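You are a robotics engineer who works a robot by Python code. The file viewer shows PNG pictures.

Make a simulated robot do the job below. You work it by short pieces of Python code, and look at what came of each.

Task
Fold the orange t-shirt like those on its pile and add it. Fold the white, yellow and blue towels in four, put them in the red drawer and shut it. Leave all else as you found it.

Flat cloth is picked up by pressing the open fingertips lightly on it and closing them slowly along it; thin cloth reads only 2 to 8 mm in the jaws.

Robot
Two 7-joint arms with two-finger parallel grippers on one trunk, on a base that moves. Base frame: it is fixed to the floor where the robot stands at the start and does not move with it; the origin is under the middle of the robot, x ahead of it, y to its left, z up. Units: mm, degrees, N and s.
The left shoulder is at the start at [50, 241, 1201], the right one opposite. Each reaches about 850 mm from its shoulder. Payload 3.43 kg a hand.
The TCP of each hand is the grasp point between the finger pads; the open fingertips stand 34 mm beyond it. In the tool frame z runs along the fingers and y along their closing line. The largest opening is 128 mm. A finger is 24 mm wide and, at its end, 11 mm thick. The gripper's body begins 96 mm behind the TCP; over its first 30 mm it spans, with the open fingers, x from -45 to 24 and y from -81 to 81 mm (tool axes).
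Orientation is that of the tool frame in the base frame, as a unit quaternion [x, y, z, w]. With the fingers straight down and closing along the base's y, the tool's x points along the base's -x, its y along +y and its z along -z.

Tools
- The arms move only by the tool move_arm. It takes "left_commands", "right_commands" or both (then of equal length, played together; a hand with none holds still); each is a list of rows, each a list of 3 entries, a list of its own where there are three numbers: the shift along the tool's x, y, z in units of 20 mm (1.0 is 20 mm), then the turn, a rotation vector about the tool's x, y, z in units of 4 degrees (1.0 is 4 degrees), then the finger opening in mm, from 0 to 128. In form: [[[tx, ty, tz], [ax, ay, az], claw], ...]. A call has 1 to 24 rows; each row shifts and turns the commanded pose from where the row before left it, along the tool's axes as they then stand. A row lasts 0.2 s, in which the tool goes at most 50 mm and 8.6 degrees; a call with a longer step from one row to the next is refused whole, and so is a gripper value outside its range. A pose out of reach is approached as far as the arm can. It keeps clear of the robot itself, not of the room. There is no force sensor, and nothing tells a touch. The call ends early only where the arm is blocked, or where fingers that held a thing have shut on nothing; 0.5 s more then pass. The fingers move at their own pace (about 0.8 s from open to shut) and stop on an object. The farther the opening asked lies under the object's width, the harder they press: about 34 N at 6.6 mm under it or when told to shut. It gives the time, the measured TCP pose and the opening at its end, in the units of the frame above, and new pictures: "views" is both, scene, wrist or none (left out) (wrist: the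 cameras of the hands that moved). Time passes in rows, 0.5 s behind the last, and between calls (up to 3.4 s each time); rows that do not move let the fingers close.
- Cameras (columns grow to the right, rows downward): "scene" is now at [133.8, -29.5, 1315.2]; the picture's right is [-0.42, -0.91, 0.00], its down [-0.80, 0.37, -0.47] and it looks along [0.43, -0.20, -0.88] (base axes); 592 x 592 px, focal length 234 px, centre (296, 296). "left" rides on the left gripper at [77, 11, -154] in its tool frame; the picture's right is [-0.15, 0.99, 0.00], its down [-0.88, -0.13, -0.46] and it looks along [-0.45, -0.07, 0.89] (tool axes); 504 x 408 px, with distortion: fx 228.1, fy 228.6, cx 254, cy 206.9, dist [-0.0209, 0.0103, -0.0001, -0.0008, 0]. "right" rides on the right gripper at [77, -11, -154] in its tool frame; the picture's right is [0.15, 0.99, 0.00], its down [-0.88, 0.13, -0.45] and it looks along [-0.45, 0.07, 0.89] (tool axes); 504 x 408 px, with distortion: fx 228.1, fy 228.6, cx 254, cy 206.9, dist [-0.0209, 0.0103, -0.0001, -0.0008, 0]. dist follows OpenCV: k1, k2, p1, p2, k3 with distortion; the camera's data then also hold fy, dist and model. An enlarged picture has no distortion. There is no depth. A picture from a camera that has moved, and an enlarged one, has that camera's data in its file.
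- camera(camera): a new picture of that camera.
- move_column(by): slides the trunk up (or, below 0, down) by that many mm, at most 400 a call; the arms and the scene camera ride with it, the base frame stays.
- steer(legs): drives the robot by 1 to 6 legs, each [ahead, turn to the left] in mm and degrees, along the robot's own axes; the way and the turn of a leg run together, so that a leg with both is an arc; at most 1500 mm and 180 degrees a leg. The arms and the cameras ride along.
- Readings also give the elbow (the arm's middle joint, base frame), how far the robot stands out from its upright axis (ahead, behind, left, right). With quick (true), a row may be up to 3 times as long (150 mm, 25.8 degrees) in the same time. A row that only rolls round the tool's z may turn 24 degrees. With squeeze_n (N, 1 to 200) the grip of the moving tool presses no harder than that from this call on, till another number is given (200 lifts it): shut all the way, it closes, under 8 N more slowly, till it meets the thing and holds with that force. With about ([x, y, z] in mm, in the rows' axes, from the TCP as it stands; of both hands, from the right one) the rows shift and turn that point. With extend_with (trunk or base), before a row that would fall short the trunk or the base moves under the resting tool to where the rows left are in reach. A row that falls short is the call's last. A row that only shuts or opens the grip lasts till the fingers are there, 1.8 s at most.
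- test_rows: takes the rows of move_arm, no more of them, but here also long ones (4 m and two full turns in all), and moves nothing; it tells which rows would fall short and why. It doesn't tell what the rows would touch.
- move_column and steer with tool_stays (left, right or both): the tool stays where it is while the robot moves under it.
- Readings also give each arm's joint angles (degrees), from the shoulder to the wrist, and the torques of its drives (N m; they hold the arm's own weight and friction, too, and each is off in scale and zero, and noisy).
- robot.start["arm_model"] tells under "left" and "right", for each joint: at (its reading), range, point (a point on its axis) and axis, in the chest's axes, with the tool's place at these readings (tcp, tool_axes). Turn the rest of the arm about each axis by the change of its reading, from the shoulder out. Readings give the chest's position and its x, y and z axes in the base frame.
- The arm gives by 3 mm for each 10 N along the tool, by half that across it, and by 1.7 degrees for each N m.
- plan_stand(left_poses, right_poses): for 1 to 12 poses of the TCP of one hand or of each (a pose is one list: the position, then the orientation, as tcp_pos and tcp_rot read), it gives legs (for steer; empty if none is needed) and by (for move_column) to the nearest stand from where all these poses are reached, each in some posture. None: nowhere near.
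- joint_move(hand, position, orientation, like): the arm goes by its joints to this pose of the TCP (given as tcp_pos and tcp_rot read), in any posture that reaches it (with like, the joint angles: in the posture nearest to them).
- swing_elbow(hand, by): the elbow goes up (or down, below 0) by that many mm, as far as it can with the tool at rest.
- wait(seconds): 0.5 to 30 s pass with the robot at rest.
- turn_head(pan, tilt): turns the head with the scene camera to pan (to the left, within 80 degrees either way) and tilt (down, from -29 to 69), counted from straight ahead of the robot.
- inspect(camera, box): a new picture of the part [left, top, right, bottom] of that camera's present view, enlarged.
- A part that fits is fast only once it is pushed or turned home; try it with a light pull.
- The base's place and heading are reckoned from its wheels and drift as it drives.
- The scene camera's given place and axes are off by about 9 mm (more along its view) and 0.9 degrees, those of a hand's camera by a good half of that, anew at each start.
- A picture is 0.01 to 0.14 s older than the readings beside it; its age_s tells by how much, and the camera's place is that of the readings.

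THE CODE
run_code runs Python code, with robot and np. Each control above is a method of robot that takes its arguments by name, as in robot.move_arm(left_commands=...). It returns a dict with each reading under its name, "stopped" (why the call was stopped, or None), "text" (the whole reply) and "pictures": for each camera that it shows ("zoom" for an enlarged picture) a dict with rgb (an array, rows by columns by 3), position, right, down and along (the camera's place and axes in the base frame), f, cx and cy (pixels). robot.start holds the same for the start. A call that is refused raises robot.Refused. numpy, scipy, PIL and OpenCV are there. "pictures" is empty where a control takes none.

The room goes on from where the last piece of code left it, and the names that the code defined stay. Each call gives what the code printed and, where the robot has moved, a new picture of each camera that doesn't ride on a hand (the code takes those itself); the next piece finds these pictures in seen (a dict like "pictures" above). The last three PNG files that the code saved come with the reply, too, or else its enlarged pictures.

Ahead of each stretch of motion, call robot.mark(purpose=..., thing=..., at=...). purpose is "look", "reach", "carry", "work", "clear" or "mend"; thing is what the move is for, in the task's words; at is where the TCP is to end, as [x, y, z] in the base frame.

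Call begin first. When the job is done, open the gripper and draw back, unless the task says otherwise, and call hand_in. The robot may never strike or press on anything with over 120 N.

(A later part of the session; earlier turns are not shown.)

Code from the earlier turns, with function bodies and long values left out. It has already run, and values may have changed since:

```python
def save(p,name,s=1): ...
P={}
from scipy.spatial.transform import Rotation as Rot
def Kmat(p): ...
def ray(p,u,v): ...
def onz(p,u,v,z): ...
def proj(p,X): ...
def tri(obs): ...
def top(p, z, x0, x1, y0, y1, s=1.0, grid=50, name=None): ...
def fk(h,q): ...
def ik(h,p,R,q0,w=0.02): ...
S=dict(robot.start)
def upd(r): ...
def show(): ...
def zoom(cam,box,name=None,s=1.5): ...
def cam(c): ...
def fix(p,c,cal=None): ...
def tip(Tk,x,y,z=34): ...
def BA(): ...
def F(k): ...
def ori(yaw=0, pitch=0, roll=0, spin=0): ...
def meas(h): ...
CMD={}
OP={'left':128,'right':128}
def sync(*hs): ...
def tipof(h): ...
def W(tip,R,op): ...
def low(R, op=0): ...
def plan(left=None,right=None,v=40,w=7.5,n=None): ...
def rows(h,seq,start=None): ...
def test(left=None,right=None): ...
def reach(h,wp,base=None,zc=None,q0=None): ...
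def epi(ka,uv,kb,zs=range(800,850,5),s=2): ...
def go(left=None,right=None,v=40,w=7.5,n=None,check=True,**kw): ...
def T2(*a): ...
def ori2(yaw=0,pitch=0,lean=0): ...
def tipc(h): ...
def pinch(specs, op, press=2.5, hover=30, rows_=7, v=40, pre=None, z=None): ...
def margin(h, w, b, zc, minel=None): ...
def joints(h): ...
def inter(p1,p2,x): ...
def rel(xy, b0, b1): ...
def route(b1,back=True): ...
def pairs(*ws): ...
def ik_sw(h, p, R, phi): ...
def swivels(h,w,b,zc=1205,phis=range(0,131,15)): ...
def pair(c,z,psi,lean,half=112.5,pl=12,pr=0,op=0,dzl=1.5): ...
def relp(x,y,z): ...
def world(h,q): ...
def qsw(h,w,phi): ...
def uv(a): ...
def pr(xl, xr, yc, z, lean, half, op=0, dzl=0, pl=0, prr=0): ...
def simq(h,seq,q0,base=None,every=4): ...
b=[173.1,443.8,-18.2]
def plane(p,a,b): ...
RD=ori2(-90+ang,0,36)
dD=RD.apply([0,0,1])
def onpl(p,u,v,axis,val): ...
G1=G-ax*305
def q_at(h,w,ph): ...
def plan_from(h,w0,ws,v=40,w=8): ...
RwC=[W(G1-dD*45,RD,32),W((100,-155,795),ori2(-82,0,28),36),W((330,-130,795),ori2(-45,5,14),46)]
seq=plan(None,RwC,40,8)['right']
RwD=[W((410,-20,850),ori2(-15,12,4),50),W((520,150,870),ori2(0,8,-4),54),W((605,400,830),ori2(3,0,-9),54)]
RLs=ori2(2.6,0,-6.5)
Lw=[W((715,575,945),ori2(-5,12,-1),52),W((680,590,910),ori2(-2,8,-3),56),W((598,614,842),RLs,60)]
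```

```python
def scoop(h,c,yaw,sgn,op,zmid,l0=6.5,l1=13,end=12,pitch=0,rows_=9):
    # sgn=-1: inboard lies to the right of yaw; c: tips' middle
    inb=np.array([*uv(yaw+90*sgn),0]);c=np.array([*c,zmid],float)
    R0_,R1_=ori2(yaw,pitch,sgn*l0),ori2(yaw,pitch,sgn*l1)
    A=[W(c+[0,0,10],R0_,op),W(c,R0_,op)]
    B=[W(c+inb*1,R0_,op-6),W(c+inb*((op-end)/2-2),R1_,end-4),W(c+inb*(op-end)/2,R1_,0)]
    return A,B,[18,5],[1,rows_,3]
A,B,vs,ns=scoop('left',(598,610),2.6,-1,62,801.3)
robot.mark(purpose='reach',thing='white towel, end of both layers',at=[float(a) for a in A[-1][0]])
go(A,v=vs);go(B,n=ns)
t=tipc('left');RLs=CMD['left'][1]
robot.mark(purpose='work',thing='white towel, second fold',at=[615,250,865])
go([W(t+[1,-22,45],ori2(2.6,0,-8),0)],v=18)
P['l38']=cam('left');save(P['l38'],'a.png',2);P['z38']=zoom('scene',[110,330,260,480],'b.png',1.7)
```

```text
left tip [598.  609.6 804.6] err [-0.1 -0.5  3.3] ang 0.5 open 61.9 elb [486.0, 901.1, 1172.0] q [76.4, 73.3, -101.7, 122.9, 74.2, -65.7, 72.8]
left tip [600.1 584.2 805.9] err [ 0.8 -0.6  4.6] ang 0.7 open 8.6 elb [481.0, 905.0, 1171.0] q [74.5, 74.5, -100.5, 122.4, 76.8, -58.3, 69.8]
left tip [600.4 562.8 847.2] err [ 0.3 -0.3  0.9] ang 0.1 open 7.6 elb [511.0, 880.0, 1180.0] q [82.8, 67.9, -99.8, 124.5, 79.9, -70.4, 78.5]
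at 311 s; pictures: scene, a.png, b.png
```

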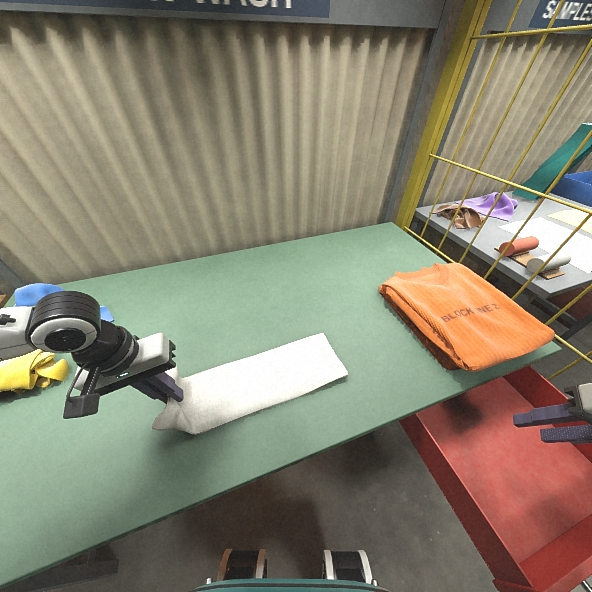

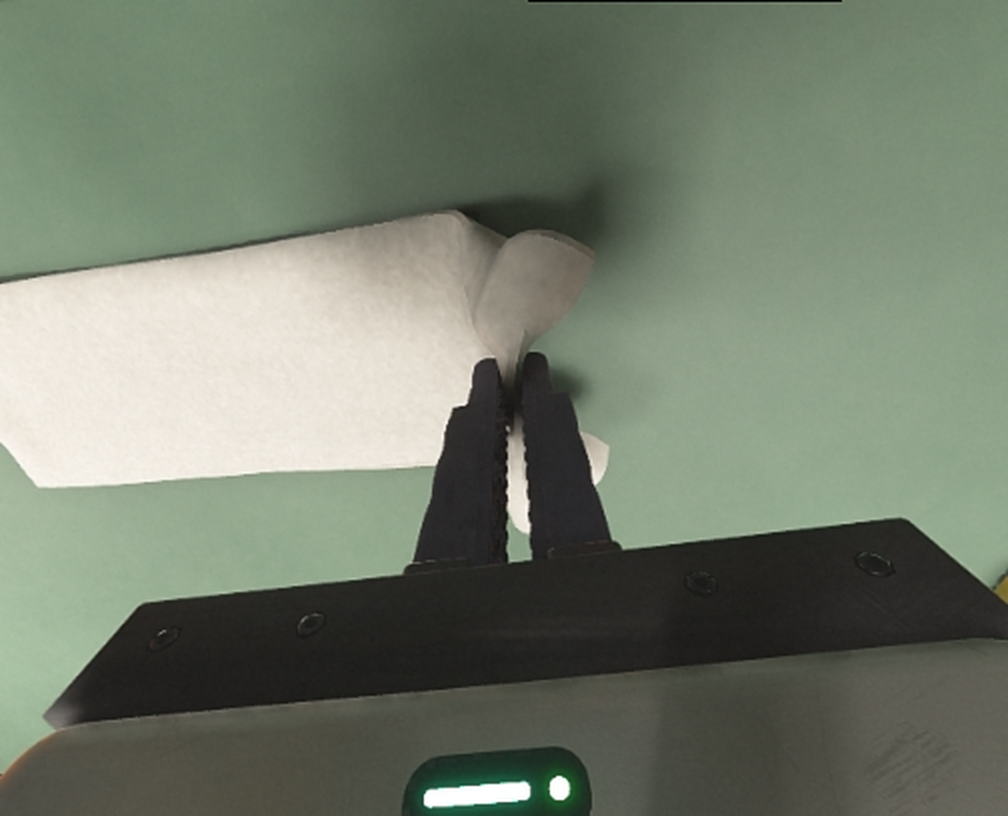

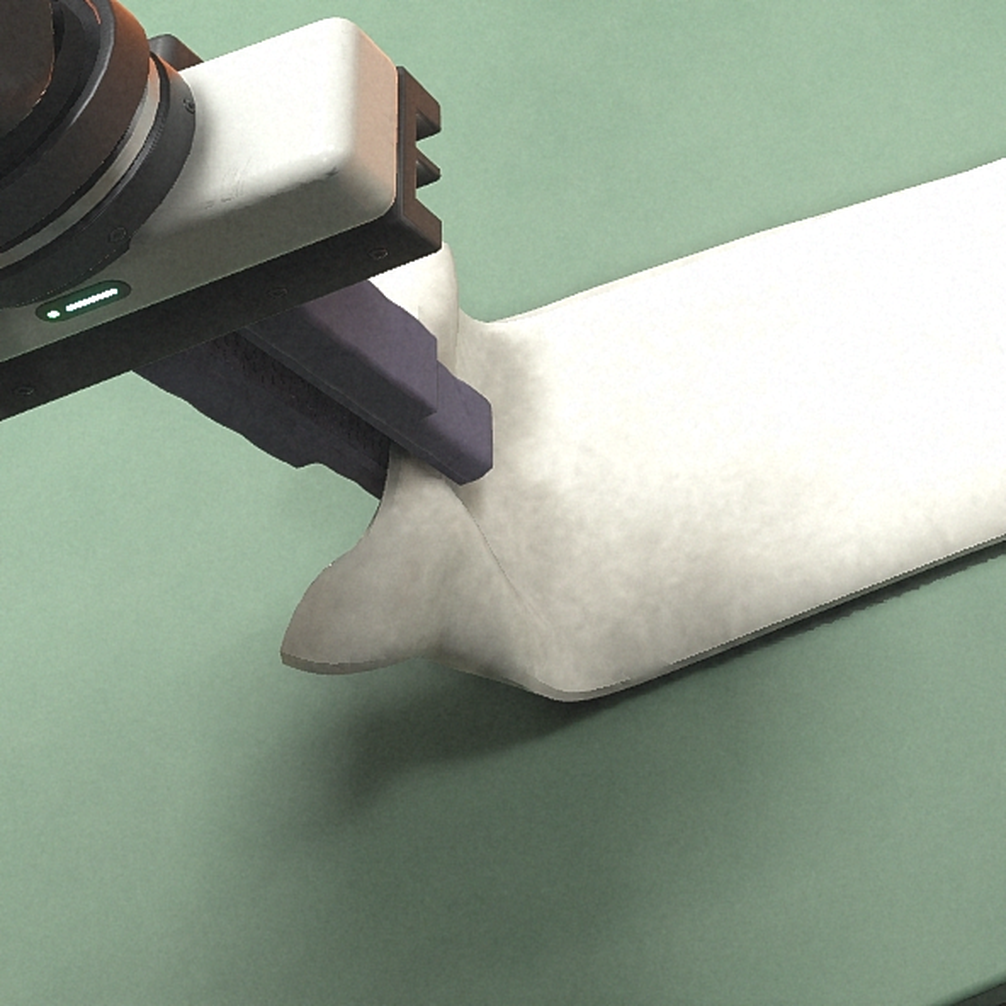

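```python
Lw=[W((602,515,905),ori2(2.6,0,-4),0),W((605,440,940),ori2(2.6,0,2),0),W((608,365,928),ori2(2.6,0,8),0),W((611,305,885),ori2(2.6,0,12),0),W((613,272,845),ori2(2.6,0,14),0)]
go(Lw,v=[24,28,28,24,18])
P['l39']=cam('left');save(P['l39'],'a.png',2);P['z39']=zoom('scene',[220,290,380,450],'b.png',1.7)
top(F('z39'),815,490,740,140,480,2.5,50,'c.png');
```

```text
left tip [612.2 272.4 844.3] err [-0.7  0.4 -0.7] ang 0.2 open 7.2 elb [560.0, 497.0, 1166.0] q [84.0, -9.1, -101.0, 55.1, 89.9, -92.3, 85.8]
at 315 s; pictures: scene, a.png, b.png, c.png
```

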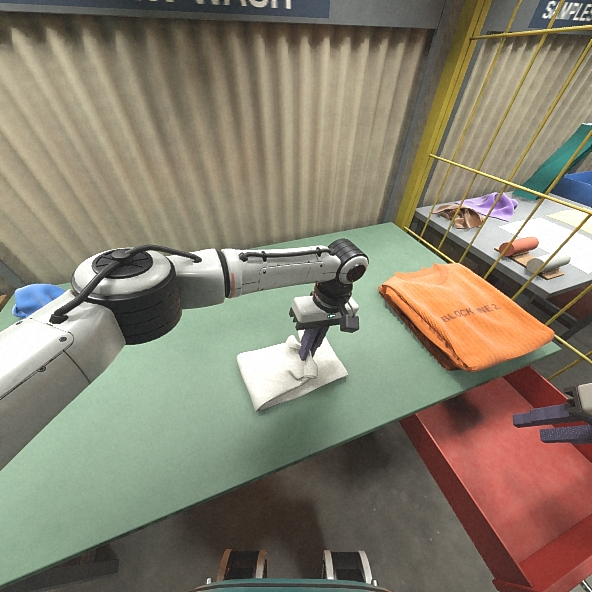

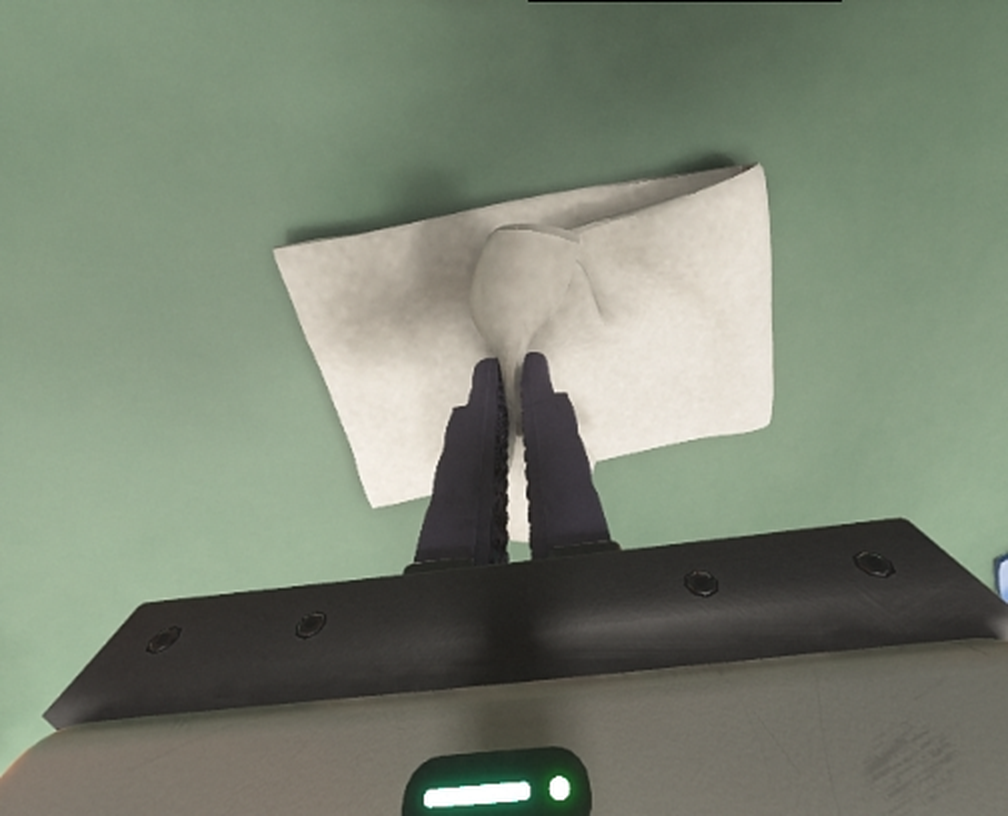

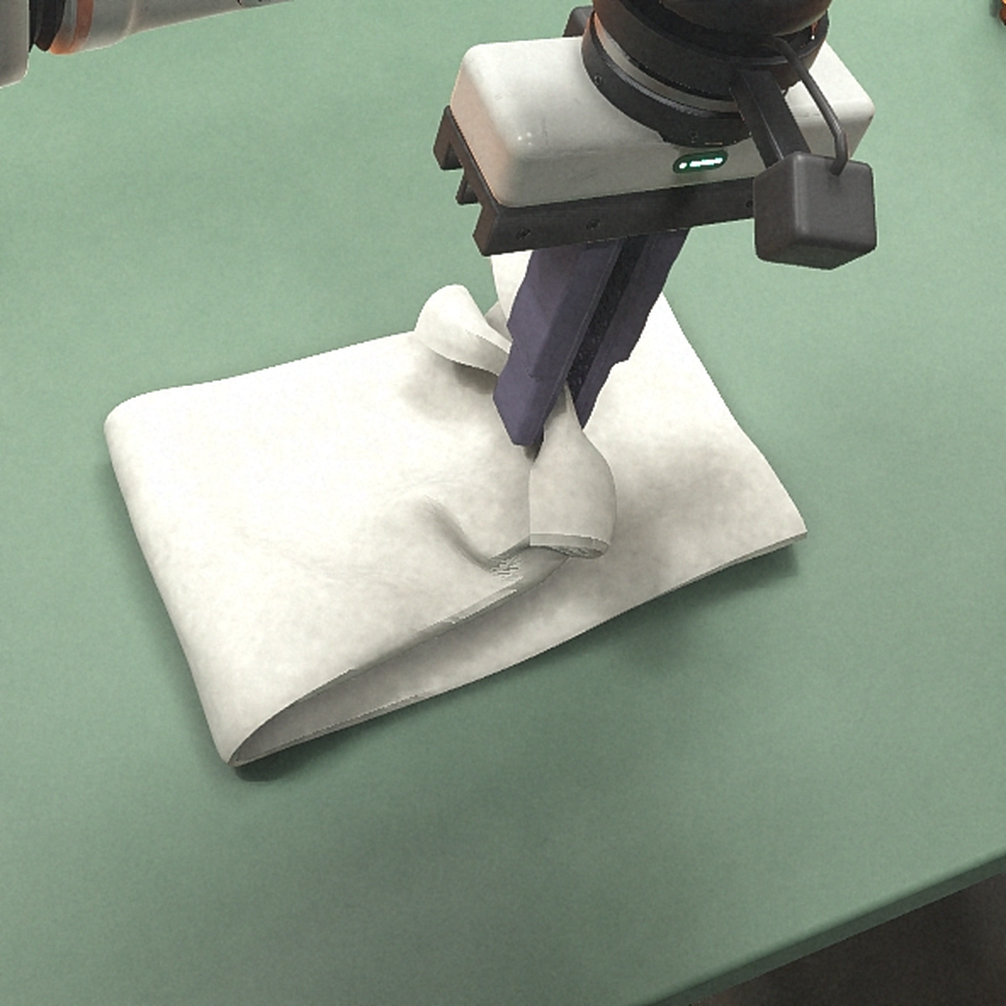

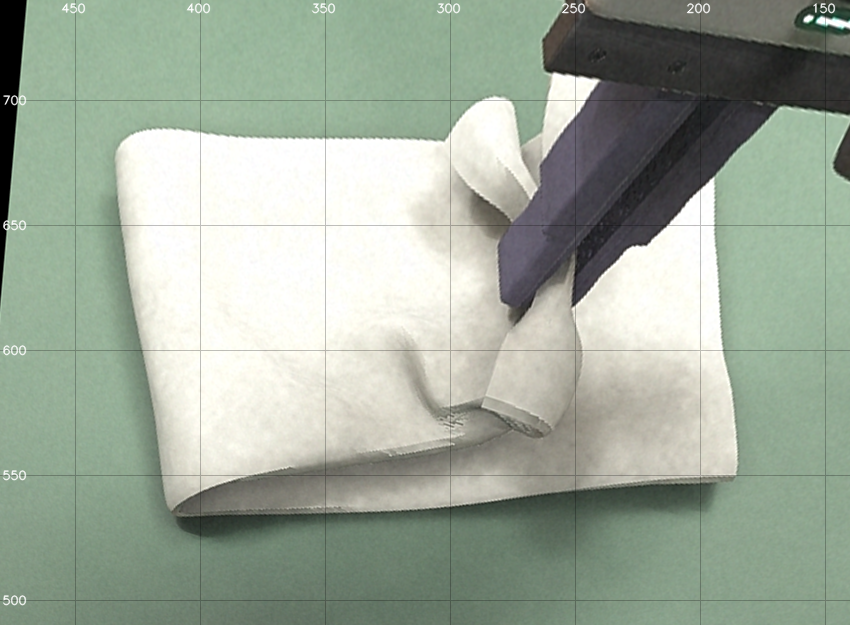

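```python
Rf=ori2(-7,0,14)
go([W((610,251,835),Rf,0)],v=9,w=4)
P['z40']=zoom('scene',[220,290,380,450]);top(F('z40'),815,490,740,140,480,2.5,50,'a.png')
```

```text
left tip [609.3 250.9 834.4] err [-0.7 -0.2 -0.6] ang 0.2 open 7.2 elb [544.0, 474.0, 1160.0] q [82.7, -14.4, -102.0, 49.3, 87.7, -91.4, 76.1]
at 316 s; pictures: scene, a.png
```

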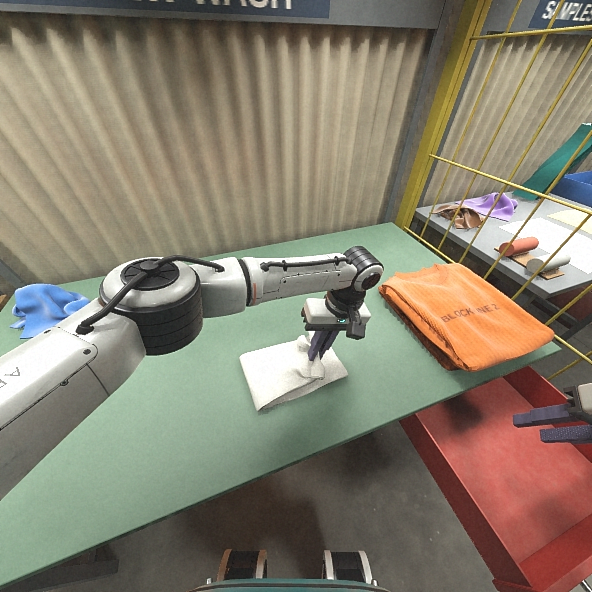

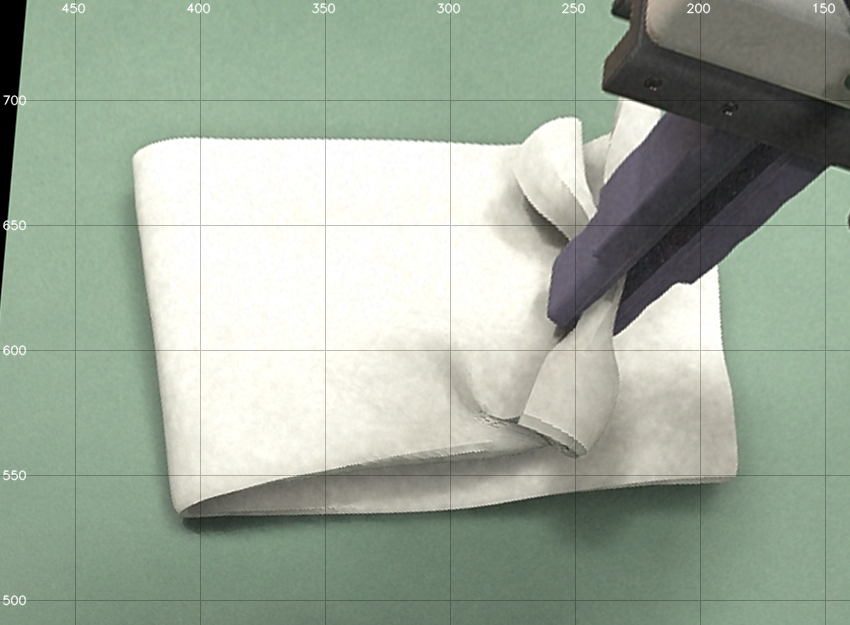

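```python
robot.mark(purpose='clear',thing='white towel',at=[640,560,1000])
go([W((610,243,842),Rf,46),W((612,228,890),ori2(-5,0,6),56),W((620,330,970),ori2(0,5,0),56),W((660,590,985),ori2(10,15,0),50)],v=[10,18,36,45],n=[4,1,1,1])
P['z41']=zoom('scene',[220,290,380,450],'b.png',1.7);top(F('z41'),815,490,740,140,480,2.5,50,'a.png')
```

```text
left tip [659.8 590.1 985.7] err [-0.2  0.   0.7] ang 0.1 open 50.0 elb [521.0, 869.0, 1230.0] q [101.2, 65.1, -93.3, 127.0, 82.8, -92.7, 89.6]
at 320 s; pictures: scene, b.png, a.png
```

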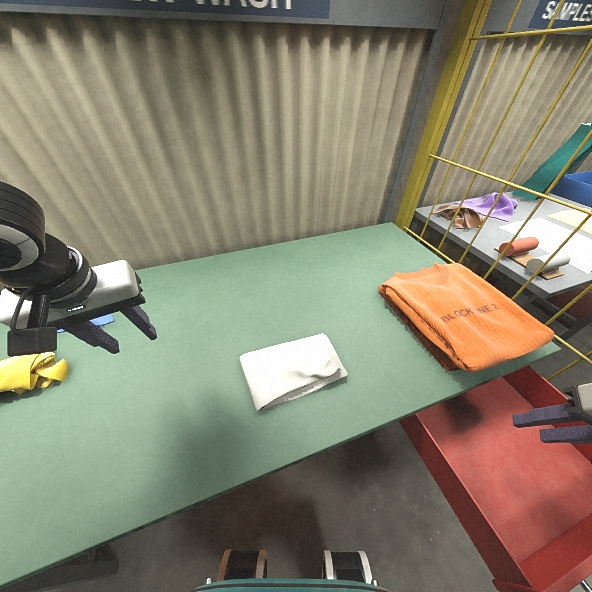

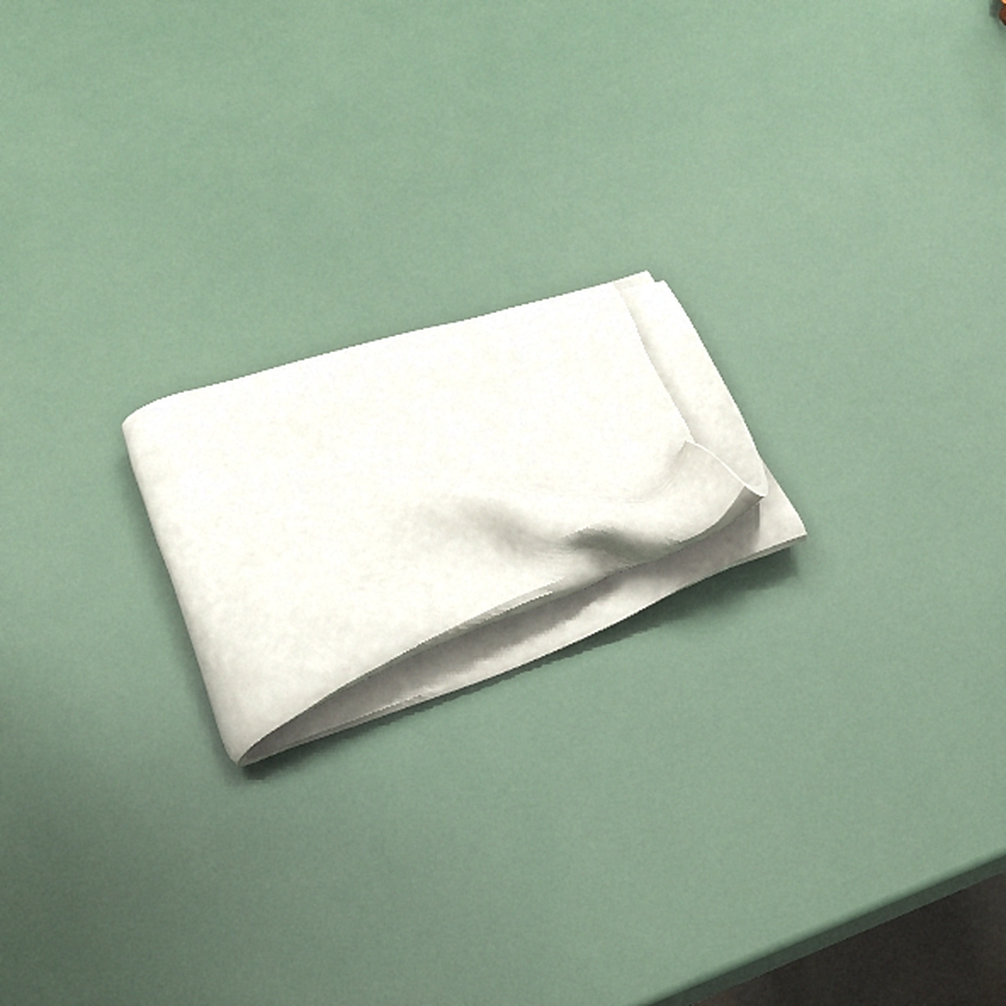

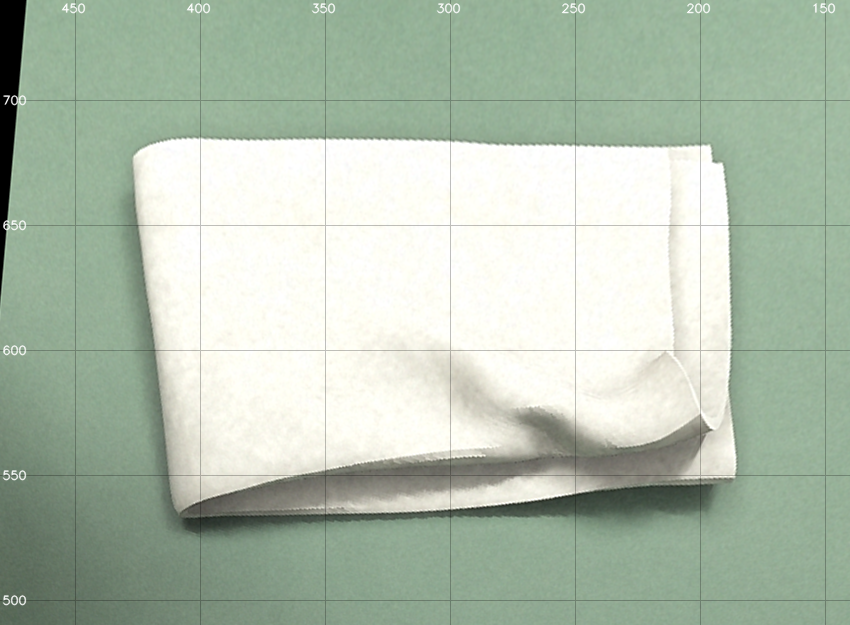

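```python
def scoop4(c,yaw,sgn,op=64,ztop=816.5,press=3,pitch=0):
    inb=np.array([*uv(yaw+90*sgn),0]);out=[]
    l0=np.degrees(np.arcsin((ztop-799.5)/(op+11)))
    pin=np.array([*c,0.])+inb*(op/2+5.5)*np.cos(np.radians(l0))
    def at(o,l,dz=0,cmd=None):
        r=o/2+5.5;p=pin-inb*r*np.cos(np.radians(l));p[2]=ztop-press-r*np.sin(np.radians(l))+dz
        return W(p,ori2(yaw,pitch,sgn*l),o if cmd is None else cmd)
    A=[at(op,l0,42),at(op,l0,10),at(op,l0)]
    B=[at(op-2,l0,0,op-6),at(42,19,0,36),at(20,21,0,12),at(16,21,0,0)]
    return A,B,[1,4,4,3]
A,B,ns=scoop4((608,393),5,-1)
RwD=[W((405,-25,852),ori2(-18,12,4),52),W((520,150,885),ori2(0,8,-4),60),W((595,340,875),ori2(4,2,-11),64),A[0]]
seq=plan(None,RwD+A[1:]+B,40,8)['right'];simq('right',seq,S['right_joint angles'],every=3)
print(robot.test_rows(right_commands=rows('right',seq[-1::-2][::-1]))['text'])
print(joints('left'))
```

```text
2 [386. -51. 838.] e0 [  -9.   42.   21.  122.   53. -105.   17.] m9 j6 [ 62.   4. 975.]
5 [443.  33. 863.] e0 [  10.   39.   -4.  128.   46. -114.   23.] m0 j6 [142.  -5. 967.]
8 [501. 121. 880.] e0 [  36.   37.  -37.  123.   50. -115.   38.] m0 j6 [ 245.  -20. 1005.]
11 [545. 213. 882.] e0 [  53.   23.  -59.  111.   52. -115.   49.] m0 j6 [ 342.   25. 1036.]
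14 [582. 308. 877.] e0 [  61.    3.  -68.   92.   51. -115.   53.] m0 j6 [ 406.  114. 1056.]
17 [608. 393. 847.] e0 [  63.  -15.  -74.   67.   48. -109.   50.] m5 j6 [ 427.  212. 1073.]
20 [608. 392. 805.] e0 [  60.  -15.  -77.   63.   46. -104.   49.] m7 j2 [ 420.  214. 1059.]
23 [610. 369. 809.] e0 [  62.  -17.  -82.   60.   46. -107.   50.] m5 j2 [ 425.  223. 1069.]
right hand would fall short: row 11, 12 (row 11: the arm would meet the robot's body; short by 3.0 mm and 2.0 degrees; the last pose is in reach with the trunk moved by -50.0 mm; with extend_with the robot looks for a place from which the rows are in reach)
[array([ 296.3,  656.8, 1202. ]), array([ 520.7,  869.7, 1229.7]), array([ 590.8,  577.8, 1246.3])]
at 320 s; pictures: scene
```

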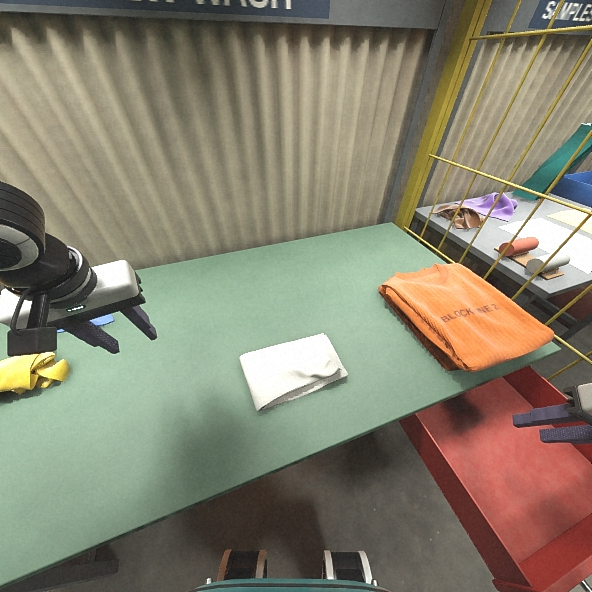

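```python
Lp=W((680,770,985),ori2(14,15),50)
LwD=[W((668,660,985),ori2(11,15),50),W((676,740,985),ori2(13,15),50),Lp,Lp]
sq=plan(LwD+[Lp]*6,RwD+A[1:]+B,40,8)
print(robot.test_rows(**{h+'_commands':rows(h,s[-1::-2][::-1]) for h,s in sq.items()})['text'])
reach('left',LwD)
```

```text
right hand would fall short: row 11, 12 (row 11: the arm would meet the robot's body; short by 3.0 mm and 2.0 degrees; the last pose is in reach with the trunk moved by -50.0 mm; with extend_with the robot looks for a place from which the rows are in reach)
left [ 659.4  658.3 1017.8] err 0.0 q [102.  78. -93. 128.  82. -92.  78.] elb [ 469.4  916.4 1217.8]
left [ 667.4  738.  1017.8] err 0.0 q [102.  91. -93. 124.  81. -91.  64.] elb [ 410.6  947.4 1204.6]
left [ 671.5  767.9 1017.8] err 0.0 q [102.  94. -93. 122.  81. -91.  59.] elb [ 392.8  953.7 1200.6]
left [ 671.5  767.9 1017.8] err 0.0 q [102.  94. -93. 122.  81. -91.  59.] elb [ 392.8  953.7 1200.6]
at 320 s; pictures: scene
```

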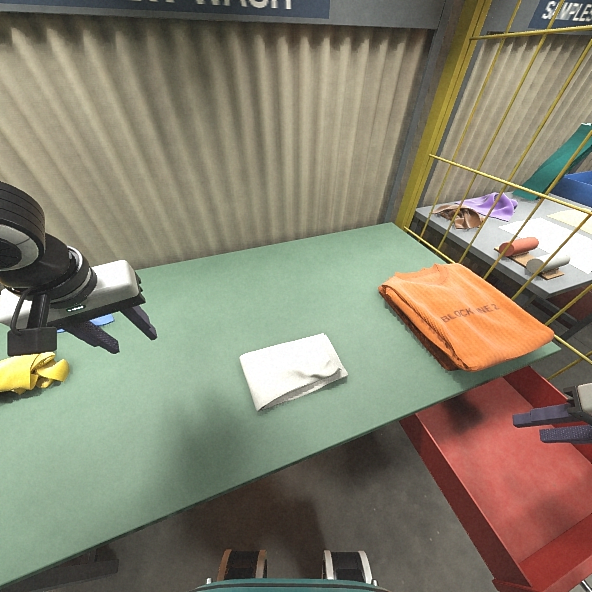

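```python
def scoop4(c,yaw,sgn,op=64,ztop=816.5,press=3,pitch=0,l1=19,l2=21):
    inb=np.array([*uv(yaw+90*sgn),0]);out=[]
    l0=np.degrees(np.arcsin((ztop-799.5)/(op+11)))
    pin=np.array([*c,0.])+inb*(op/2+5.5)*np.cos(np.radians(l0))
    def at(o,l,dz=0,cmd=None):
        r=o/2+5.5;p=pin-inb*r*np.cos(np.radians(l));p[2]=ztop-press-r*np.sin(np.radians(l))+dz+12*abs(np.sin(np.radians(pitch)))*.5
        return W(p,ori2(yaw,pitch,sgn*l),o if cmd is None else cmd)
    A=[at(op,l0,42),at(op,l0,10),at(op,l0)]
    B=[at(op-2,l0,0,op-6),at(42,l1,0,36),at(20,l2,0,12),at(16,l2,0,0)]
    return A,B,[1,4,4,3]
for pitch,l1,l2 in[(0,17,18),(4,18,20),(6,19,21)]:
    A,B,ns=scoop4((608,393),5,-1,pitch=pitch,l1=l1,l2=l2);RwD[-1]=A[0]
    s=plan(None,RwD+A[1:]+B,40,8)['right']
    print(pitch,l1,l2,robot.test_rows(right_commands=rows('right',s[-1::-2][::-1]))['text'][:150])
```

```text
0 17 18 every row is in reach
4 18 20 every row is in reach
6 19 21 every row is in reach
at 320 s; pictures: scene
```

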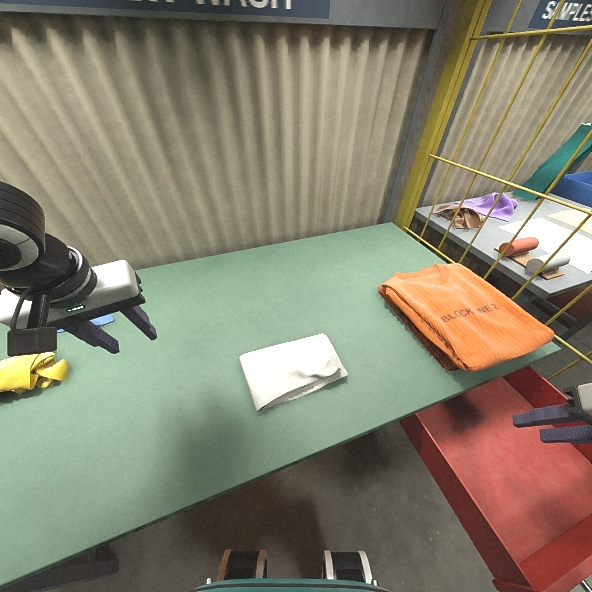

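```python
A,B,ns=scoop4((608,393),5,-1,pitch=4,l1=18,l2=19);RwD[-1]=A[0]
LwD=[W((664,615,985),ori2(10,15),50),W((672,655,985),ori2(11,15),50),W((680,680,985),ori2(12,14),50),W((682,685,985),ori2(12,14),50)]
robot.mark(purpose='reach',thing='folded white towel',at=[float(a) for a in A[-1][0]])
go(LwD,RwD,v=[38,42,42,24],w=8)
P['r42']=cam('right');save(P['r42'],'a.png',2);top(F('r42'),815,490,740,200,500,3,25,'b.png');
```

```text
left tip [682.  685.1 985.6] err [-0.2  0.1  0.6] ang 0.2 open 50.0 elb [456.0, 923.0, 1214.0] q [101.5, 80.9, -92.9, 123.4, 82.6, -91.8, 72.2]
right tip [610.6 392.  846.6] err [ 2.7 -1.  -0.9] ang 0.2 open 64.8 elb [442.0, 188.0, 1113.0] q [72.8, -11.9, -87.5, 71.6, 62.1, -99.7, 58.5]
at 324 s; pictures: scene, a.png, b.png
```

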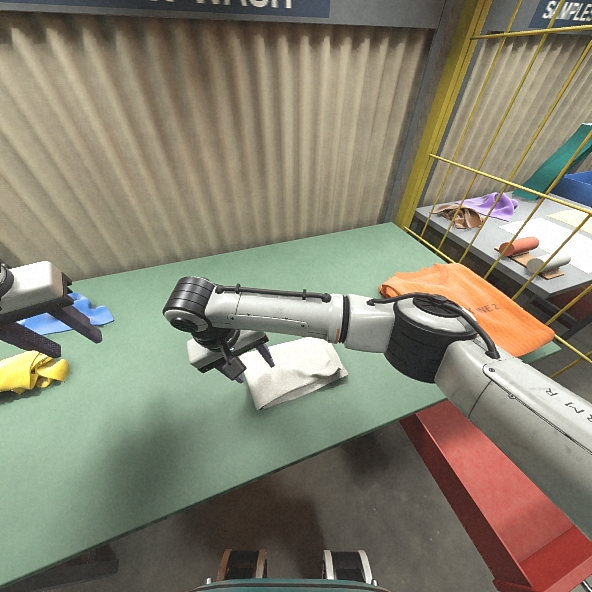

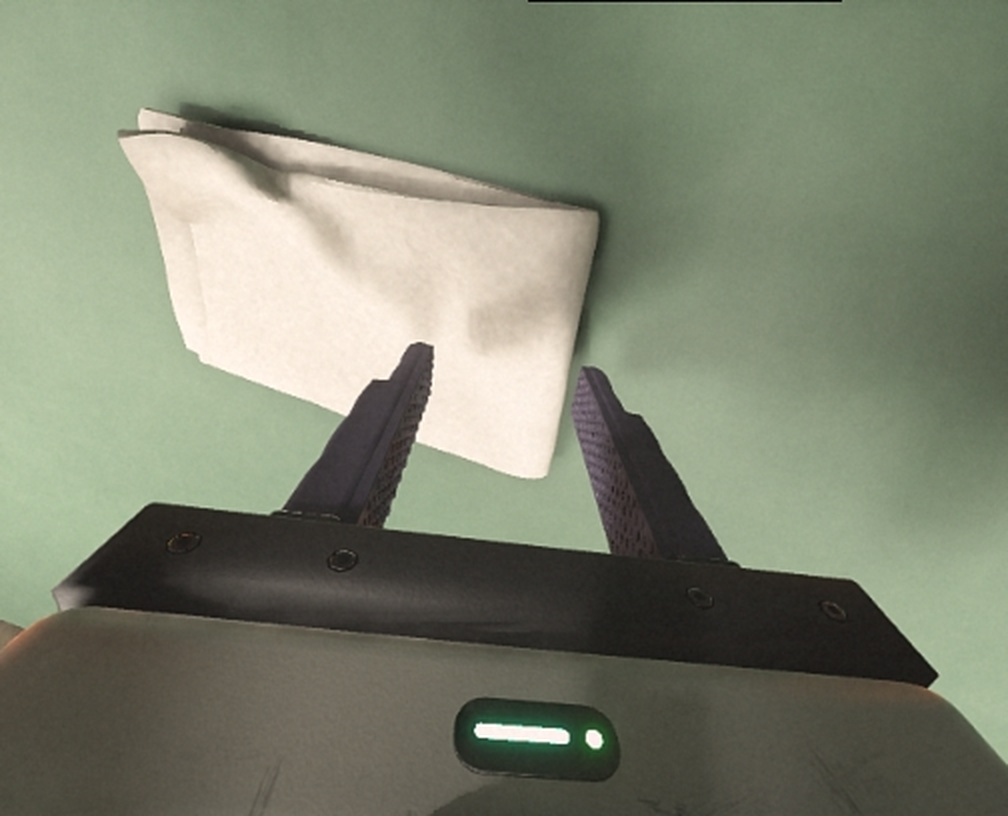

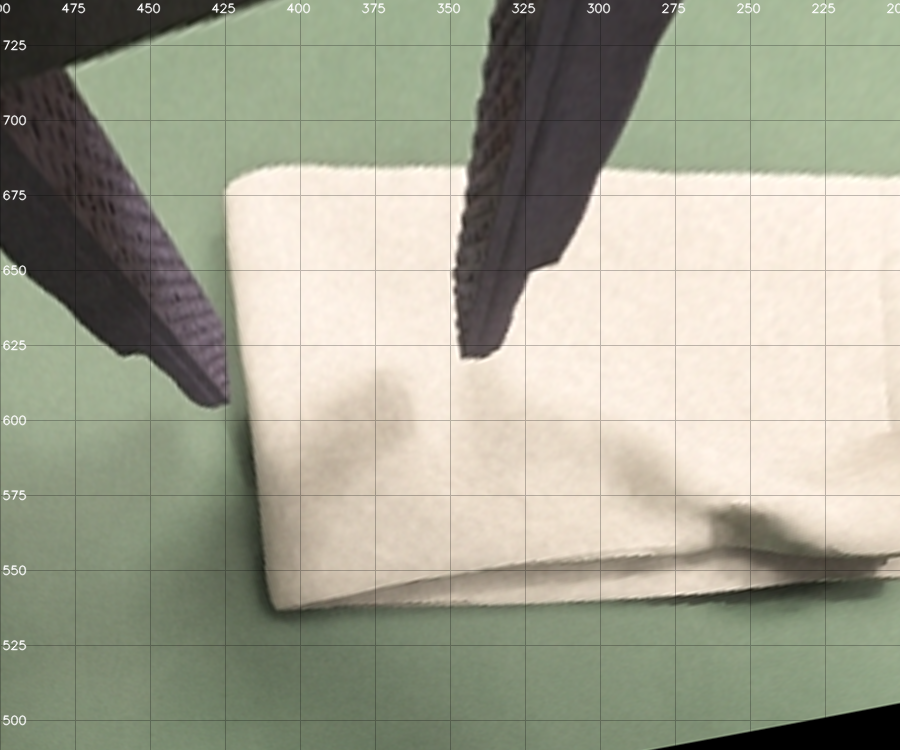

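```python
go(None,A[1:],v=[18,5]);go(None,B,n=ns)
t=tipc('right')
robot.mark(purpose='carry',thing='folded white towel',at=[370,-130,700])
go(None,[W(t+[1,-25,55],ori2(5,3,-12),0)],v=20)
P['r43']=cam('right');save(P['r43'],'a.png',2);P['z43']=zoom('scene',[220,290,380,450],'b.png',1.7)
```

```text
right tip [610.7 391.7 810. ] err [ 2.7 -1.5  4.6] ang 0.3 open 64.1 elb [438.0, 190.0, 1099.0] q [70.1, -12.1, -90.9, 69.0, 60.6, -95.0, 58.0]
right tip [613.5 370.1 812.3] err [3.4 0.8 2.8] ang 0.2 open 13.3 elb [439.0, 196.0, 1103.0] q [71.0, -13.2, -93.3, 67.8, 59.0, -98.3, 58.2]
right tip [613.7 342.1 864.1] err [ 2.7 -2.  -0.4] ang 0.4 open 12.2 elb [439.0, 141.0, 1120.0] q [74.5, -3.4, -85.0, 78.3, 64.5, -101.2, 56.2]
at 329 s; pictures: scene, a.png, b.png
```

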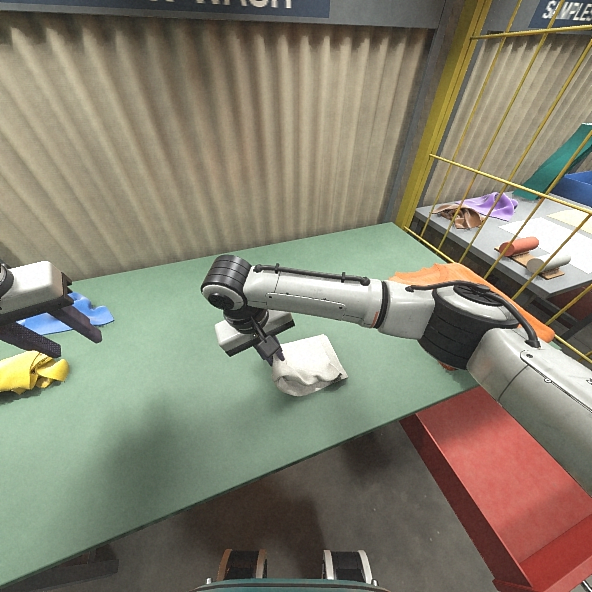

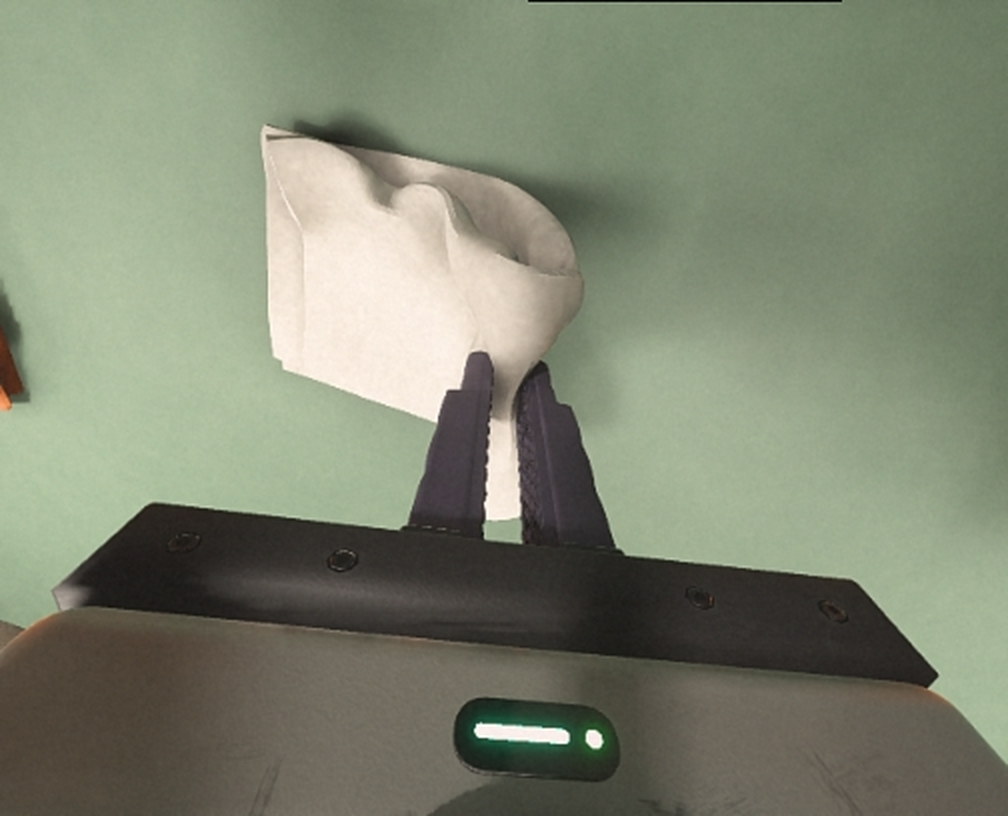

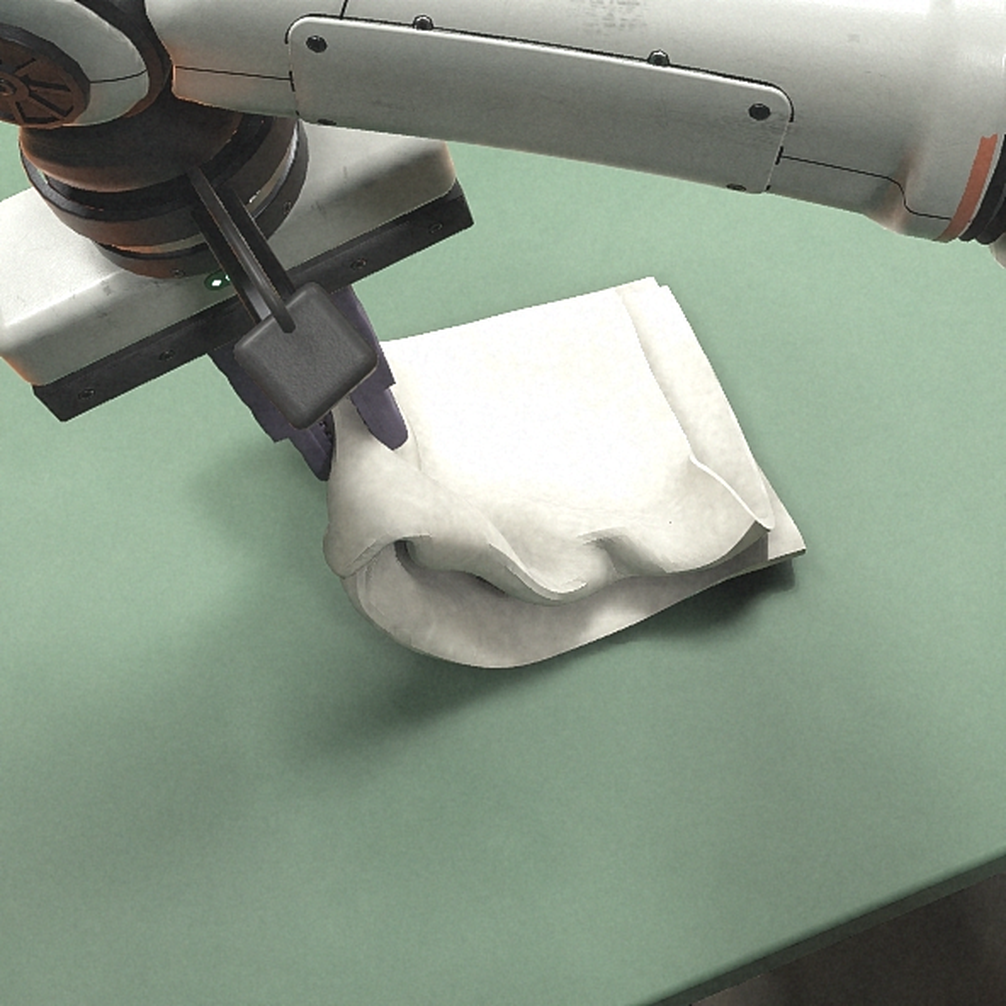

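```python
robot.mark(purpose='mend',thing='folded white towel, set back and grip anew',at=[612,230,900])
R1=ori2(5,3,-15)
go(None,[W(t+[0,2,9],R1,0),W((608,395,820),ori2(5,3,-12),66),W((608,392,868),ori2(4,2,-8),66),W((612,290,885),ori2(3,0,4),68),W((615,215,862),ori2(2,0,12),70)],v=[18,12,22,36,28],n=[1,4,1,1,1])
P['r44']=cam('right');save(P['r44'],'a.png',2);P['z44']=zoom('scene',[220,290,380,450],'b.png',1.7);top(F('r44'),812,490,740,140,480,2.5,25,'c.png');
```

```text
right tip [616.8 213.  861.9] err [ 1.8 -2.1 -0.2] ang 0.3 open 69.1 elb [361.0, 3.0, 1095.0] q [66.9, 25.7, -69.1, 83.5, 78.3, -90.6, 33.1]
at 333 s; pictures: scene, a.png, b.png, c.png
```

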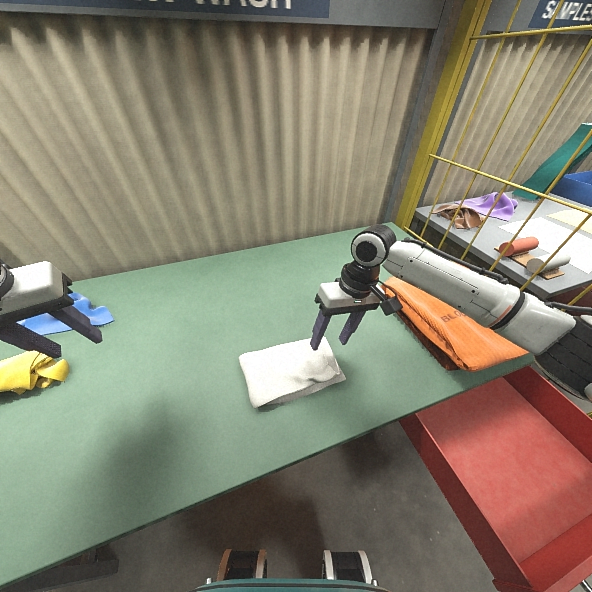

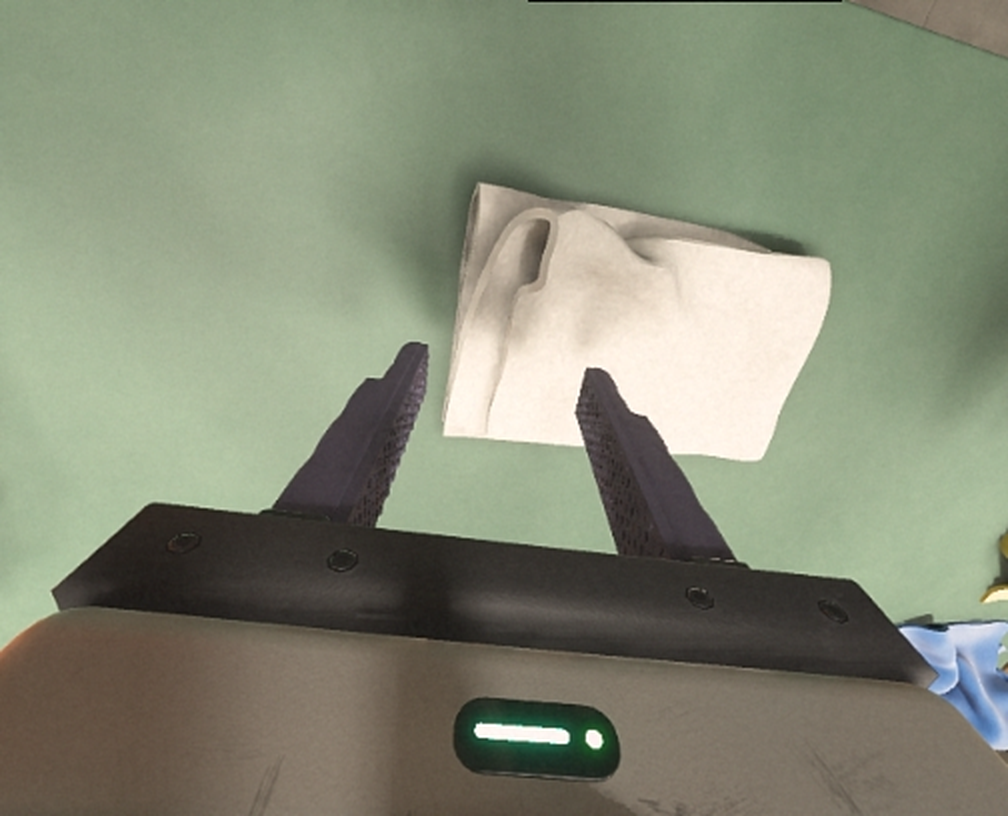

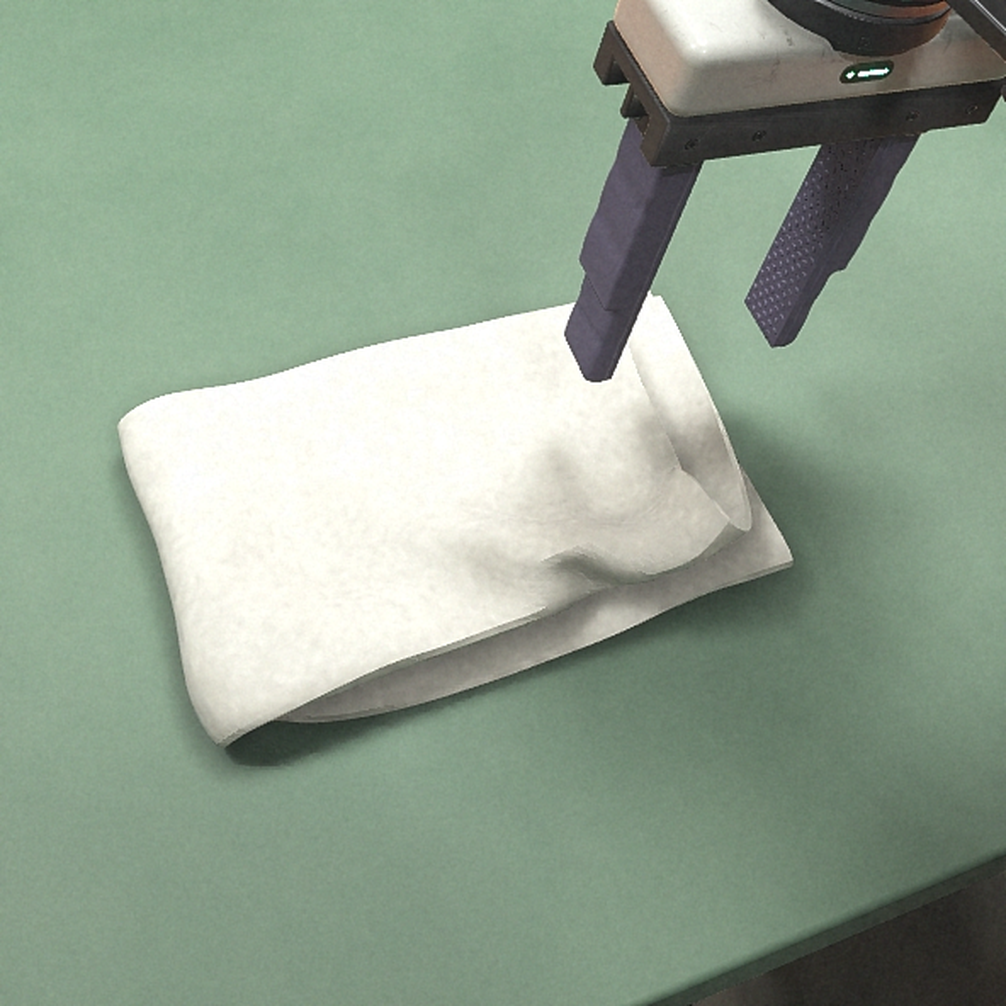

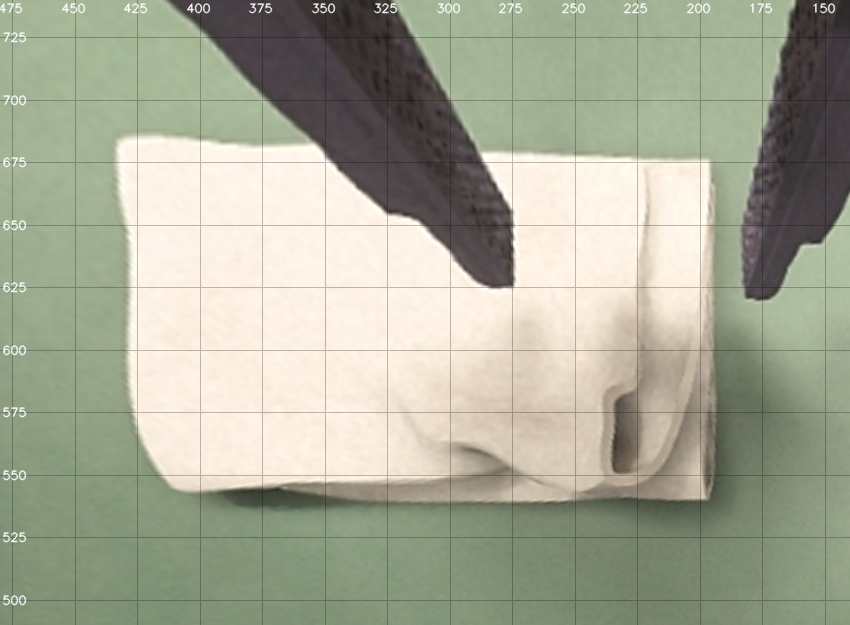

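```python
sync('right')
A,B,ns=scoop4((616,225),0,1,op=72,pitch=0,l1=19,l2=21)
robot.mark(purpose='reach',thing='folded white towel, open end',at=[float(a) for a in A[-1][0]])
go(None,A[1:],v=[18,5]);go(None,B,n=[1,5,4,3])
t=tipc('right')
robot.mark(purpose='carry',thing='folded white towel',at=[370,-130,700])
go(None,[W(t+[0,22,55],ori2(0,0,12),0)],v=20)
P['r45']=cam('right');save(P['r45'],'a.png',2);P['z45']=zoom('scene',[220,290,380,450],'b.png',1.7)
```

```text
right tip [616.6 225.4 809.2] err [0.6 0.7 4.2] ang 0.6 open 72.0 elb [361.0, 15.0, 1075.0] q [63.0, 23.5, -72.7, 80.7, 74.3, -84.9, 34.8]
right tip [617.5 252.4 810.6] err [ 1.4 -0.5  2. ] ang 0.3 open 14.8 elb [352.0, 15.0, 1061.0] q [59.7, 24.1, -68.8, 79.7, 79.4, -81.2, 30.8]
right tip [616.6 275.9 863.1] err [ 0.8  1.1 -0.5] ang 0.5 open 12.6 elb [385.0, 35.0, 1091.0] q [67.2, 18.4, -71.0, 84.1, 76.0, -90.8, 42.9]
at 339 s; pictures: scene, a.png, b.png
```

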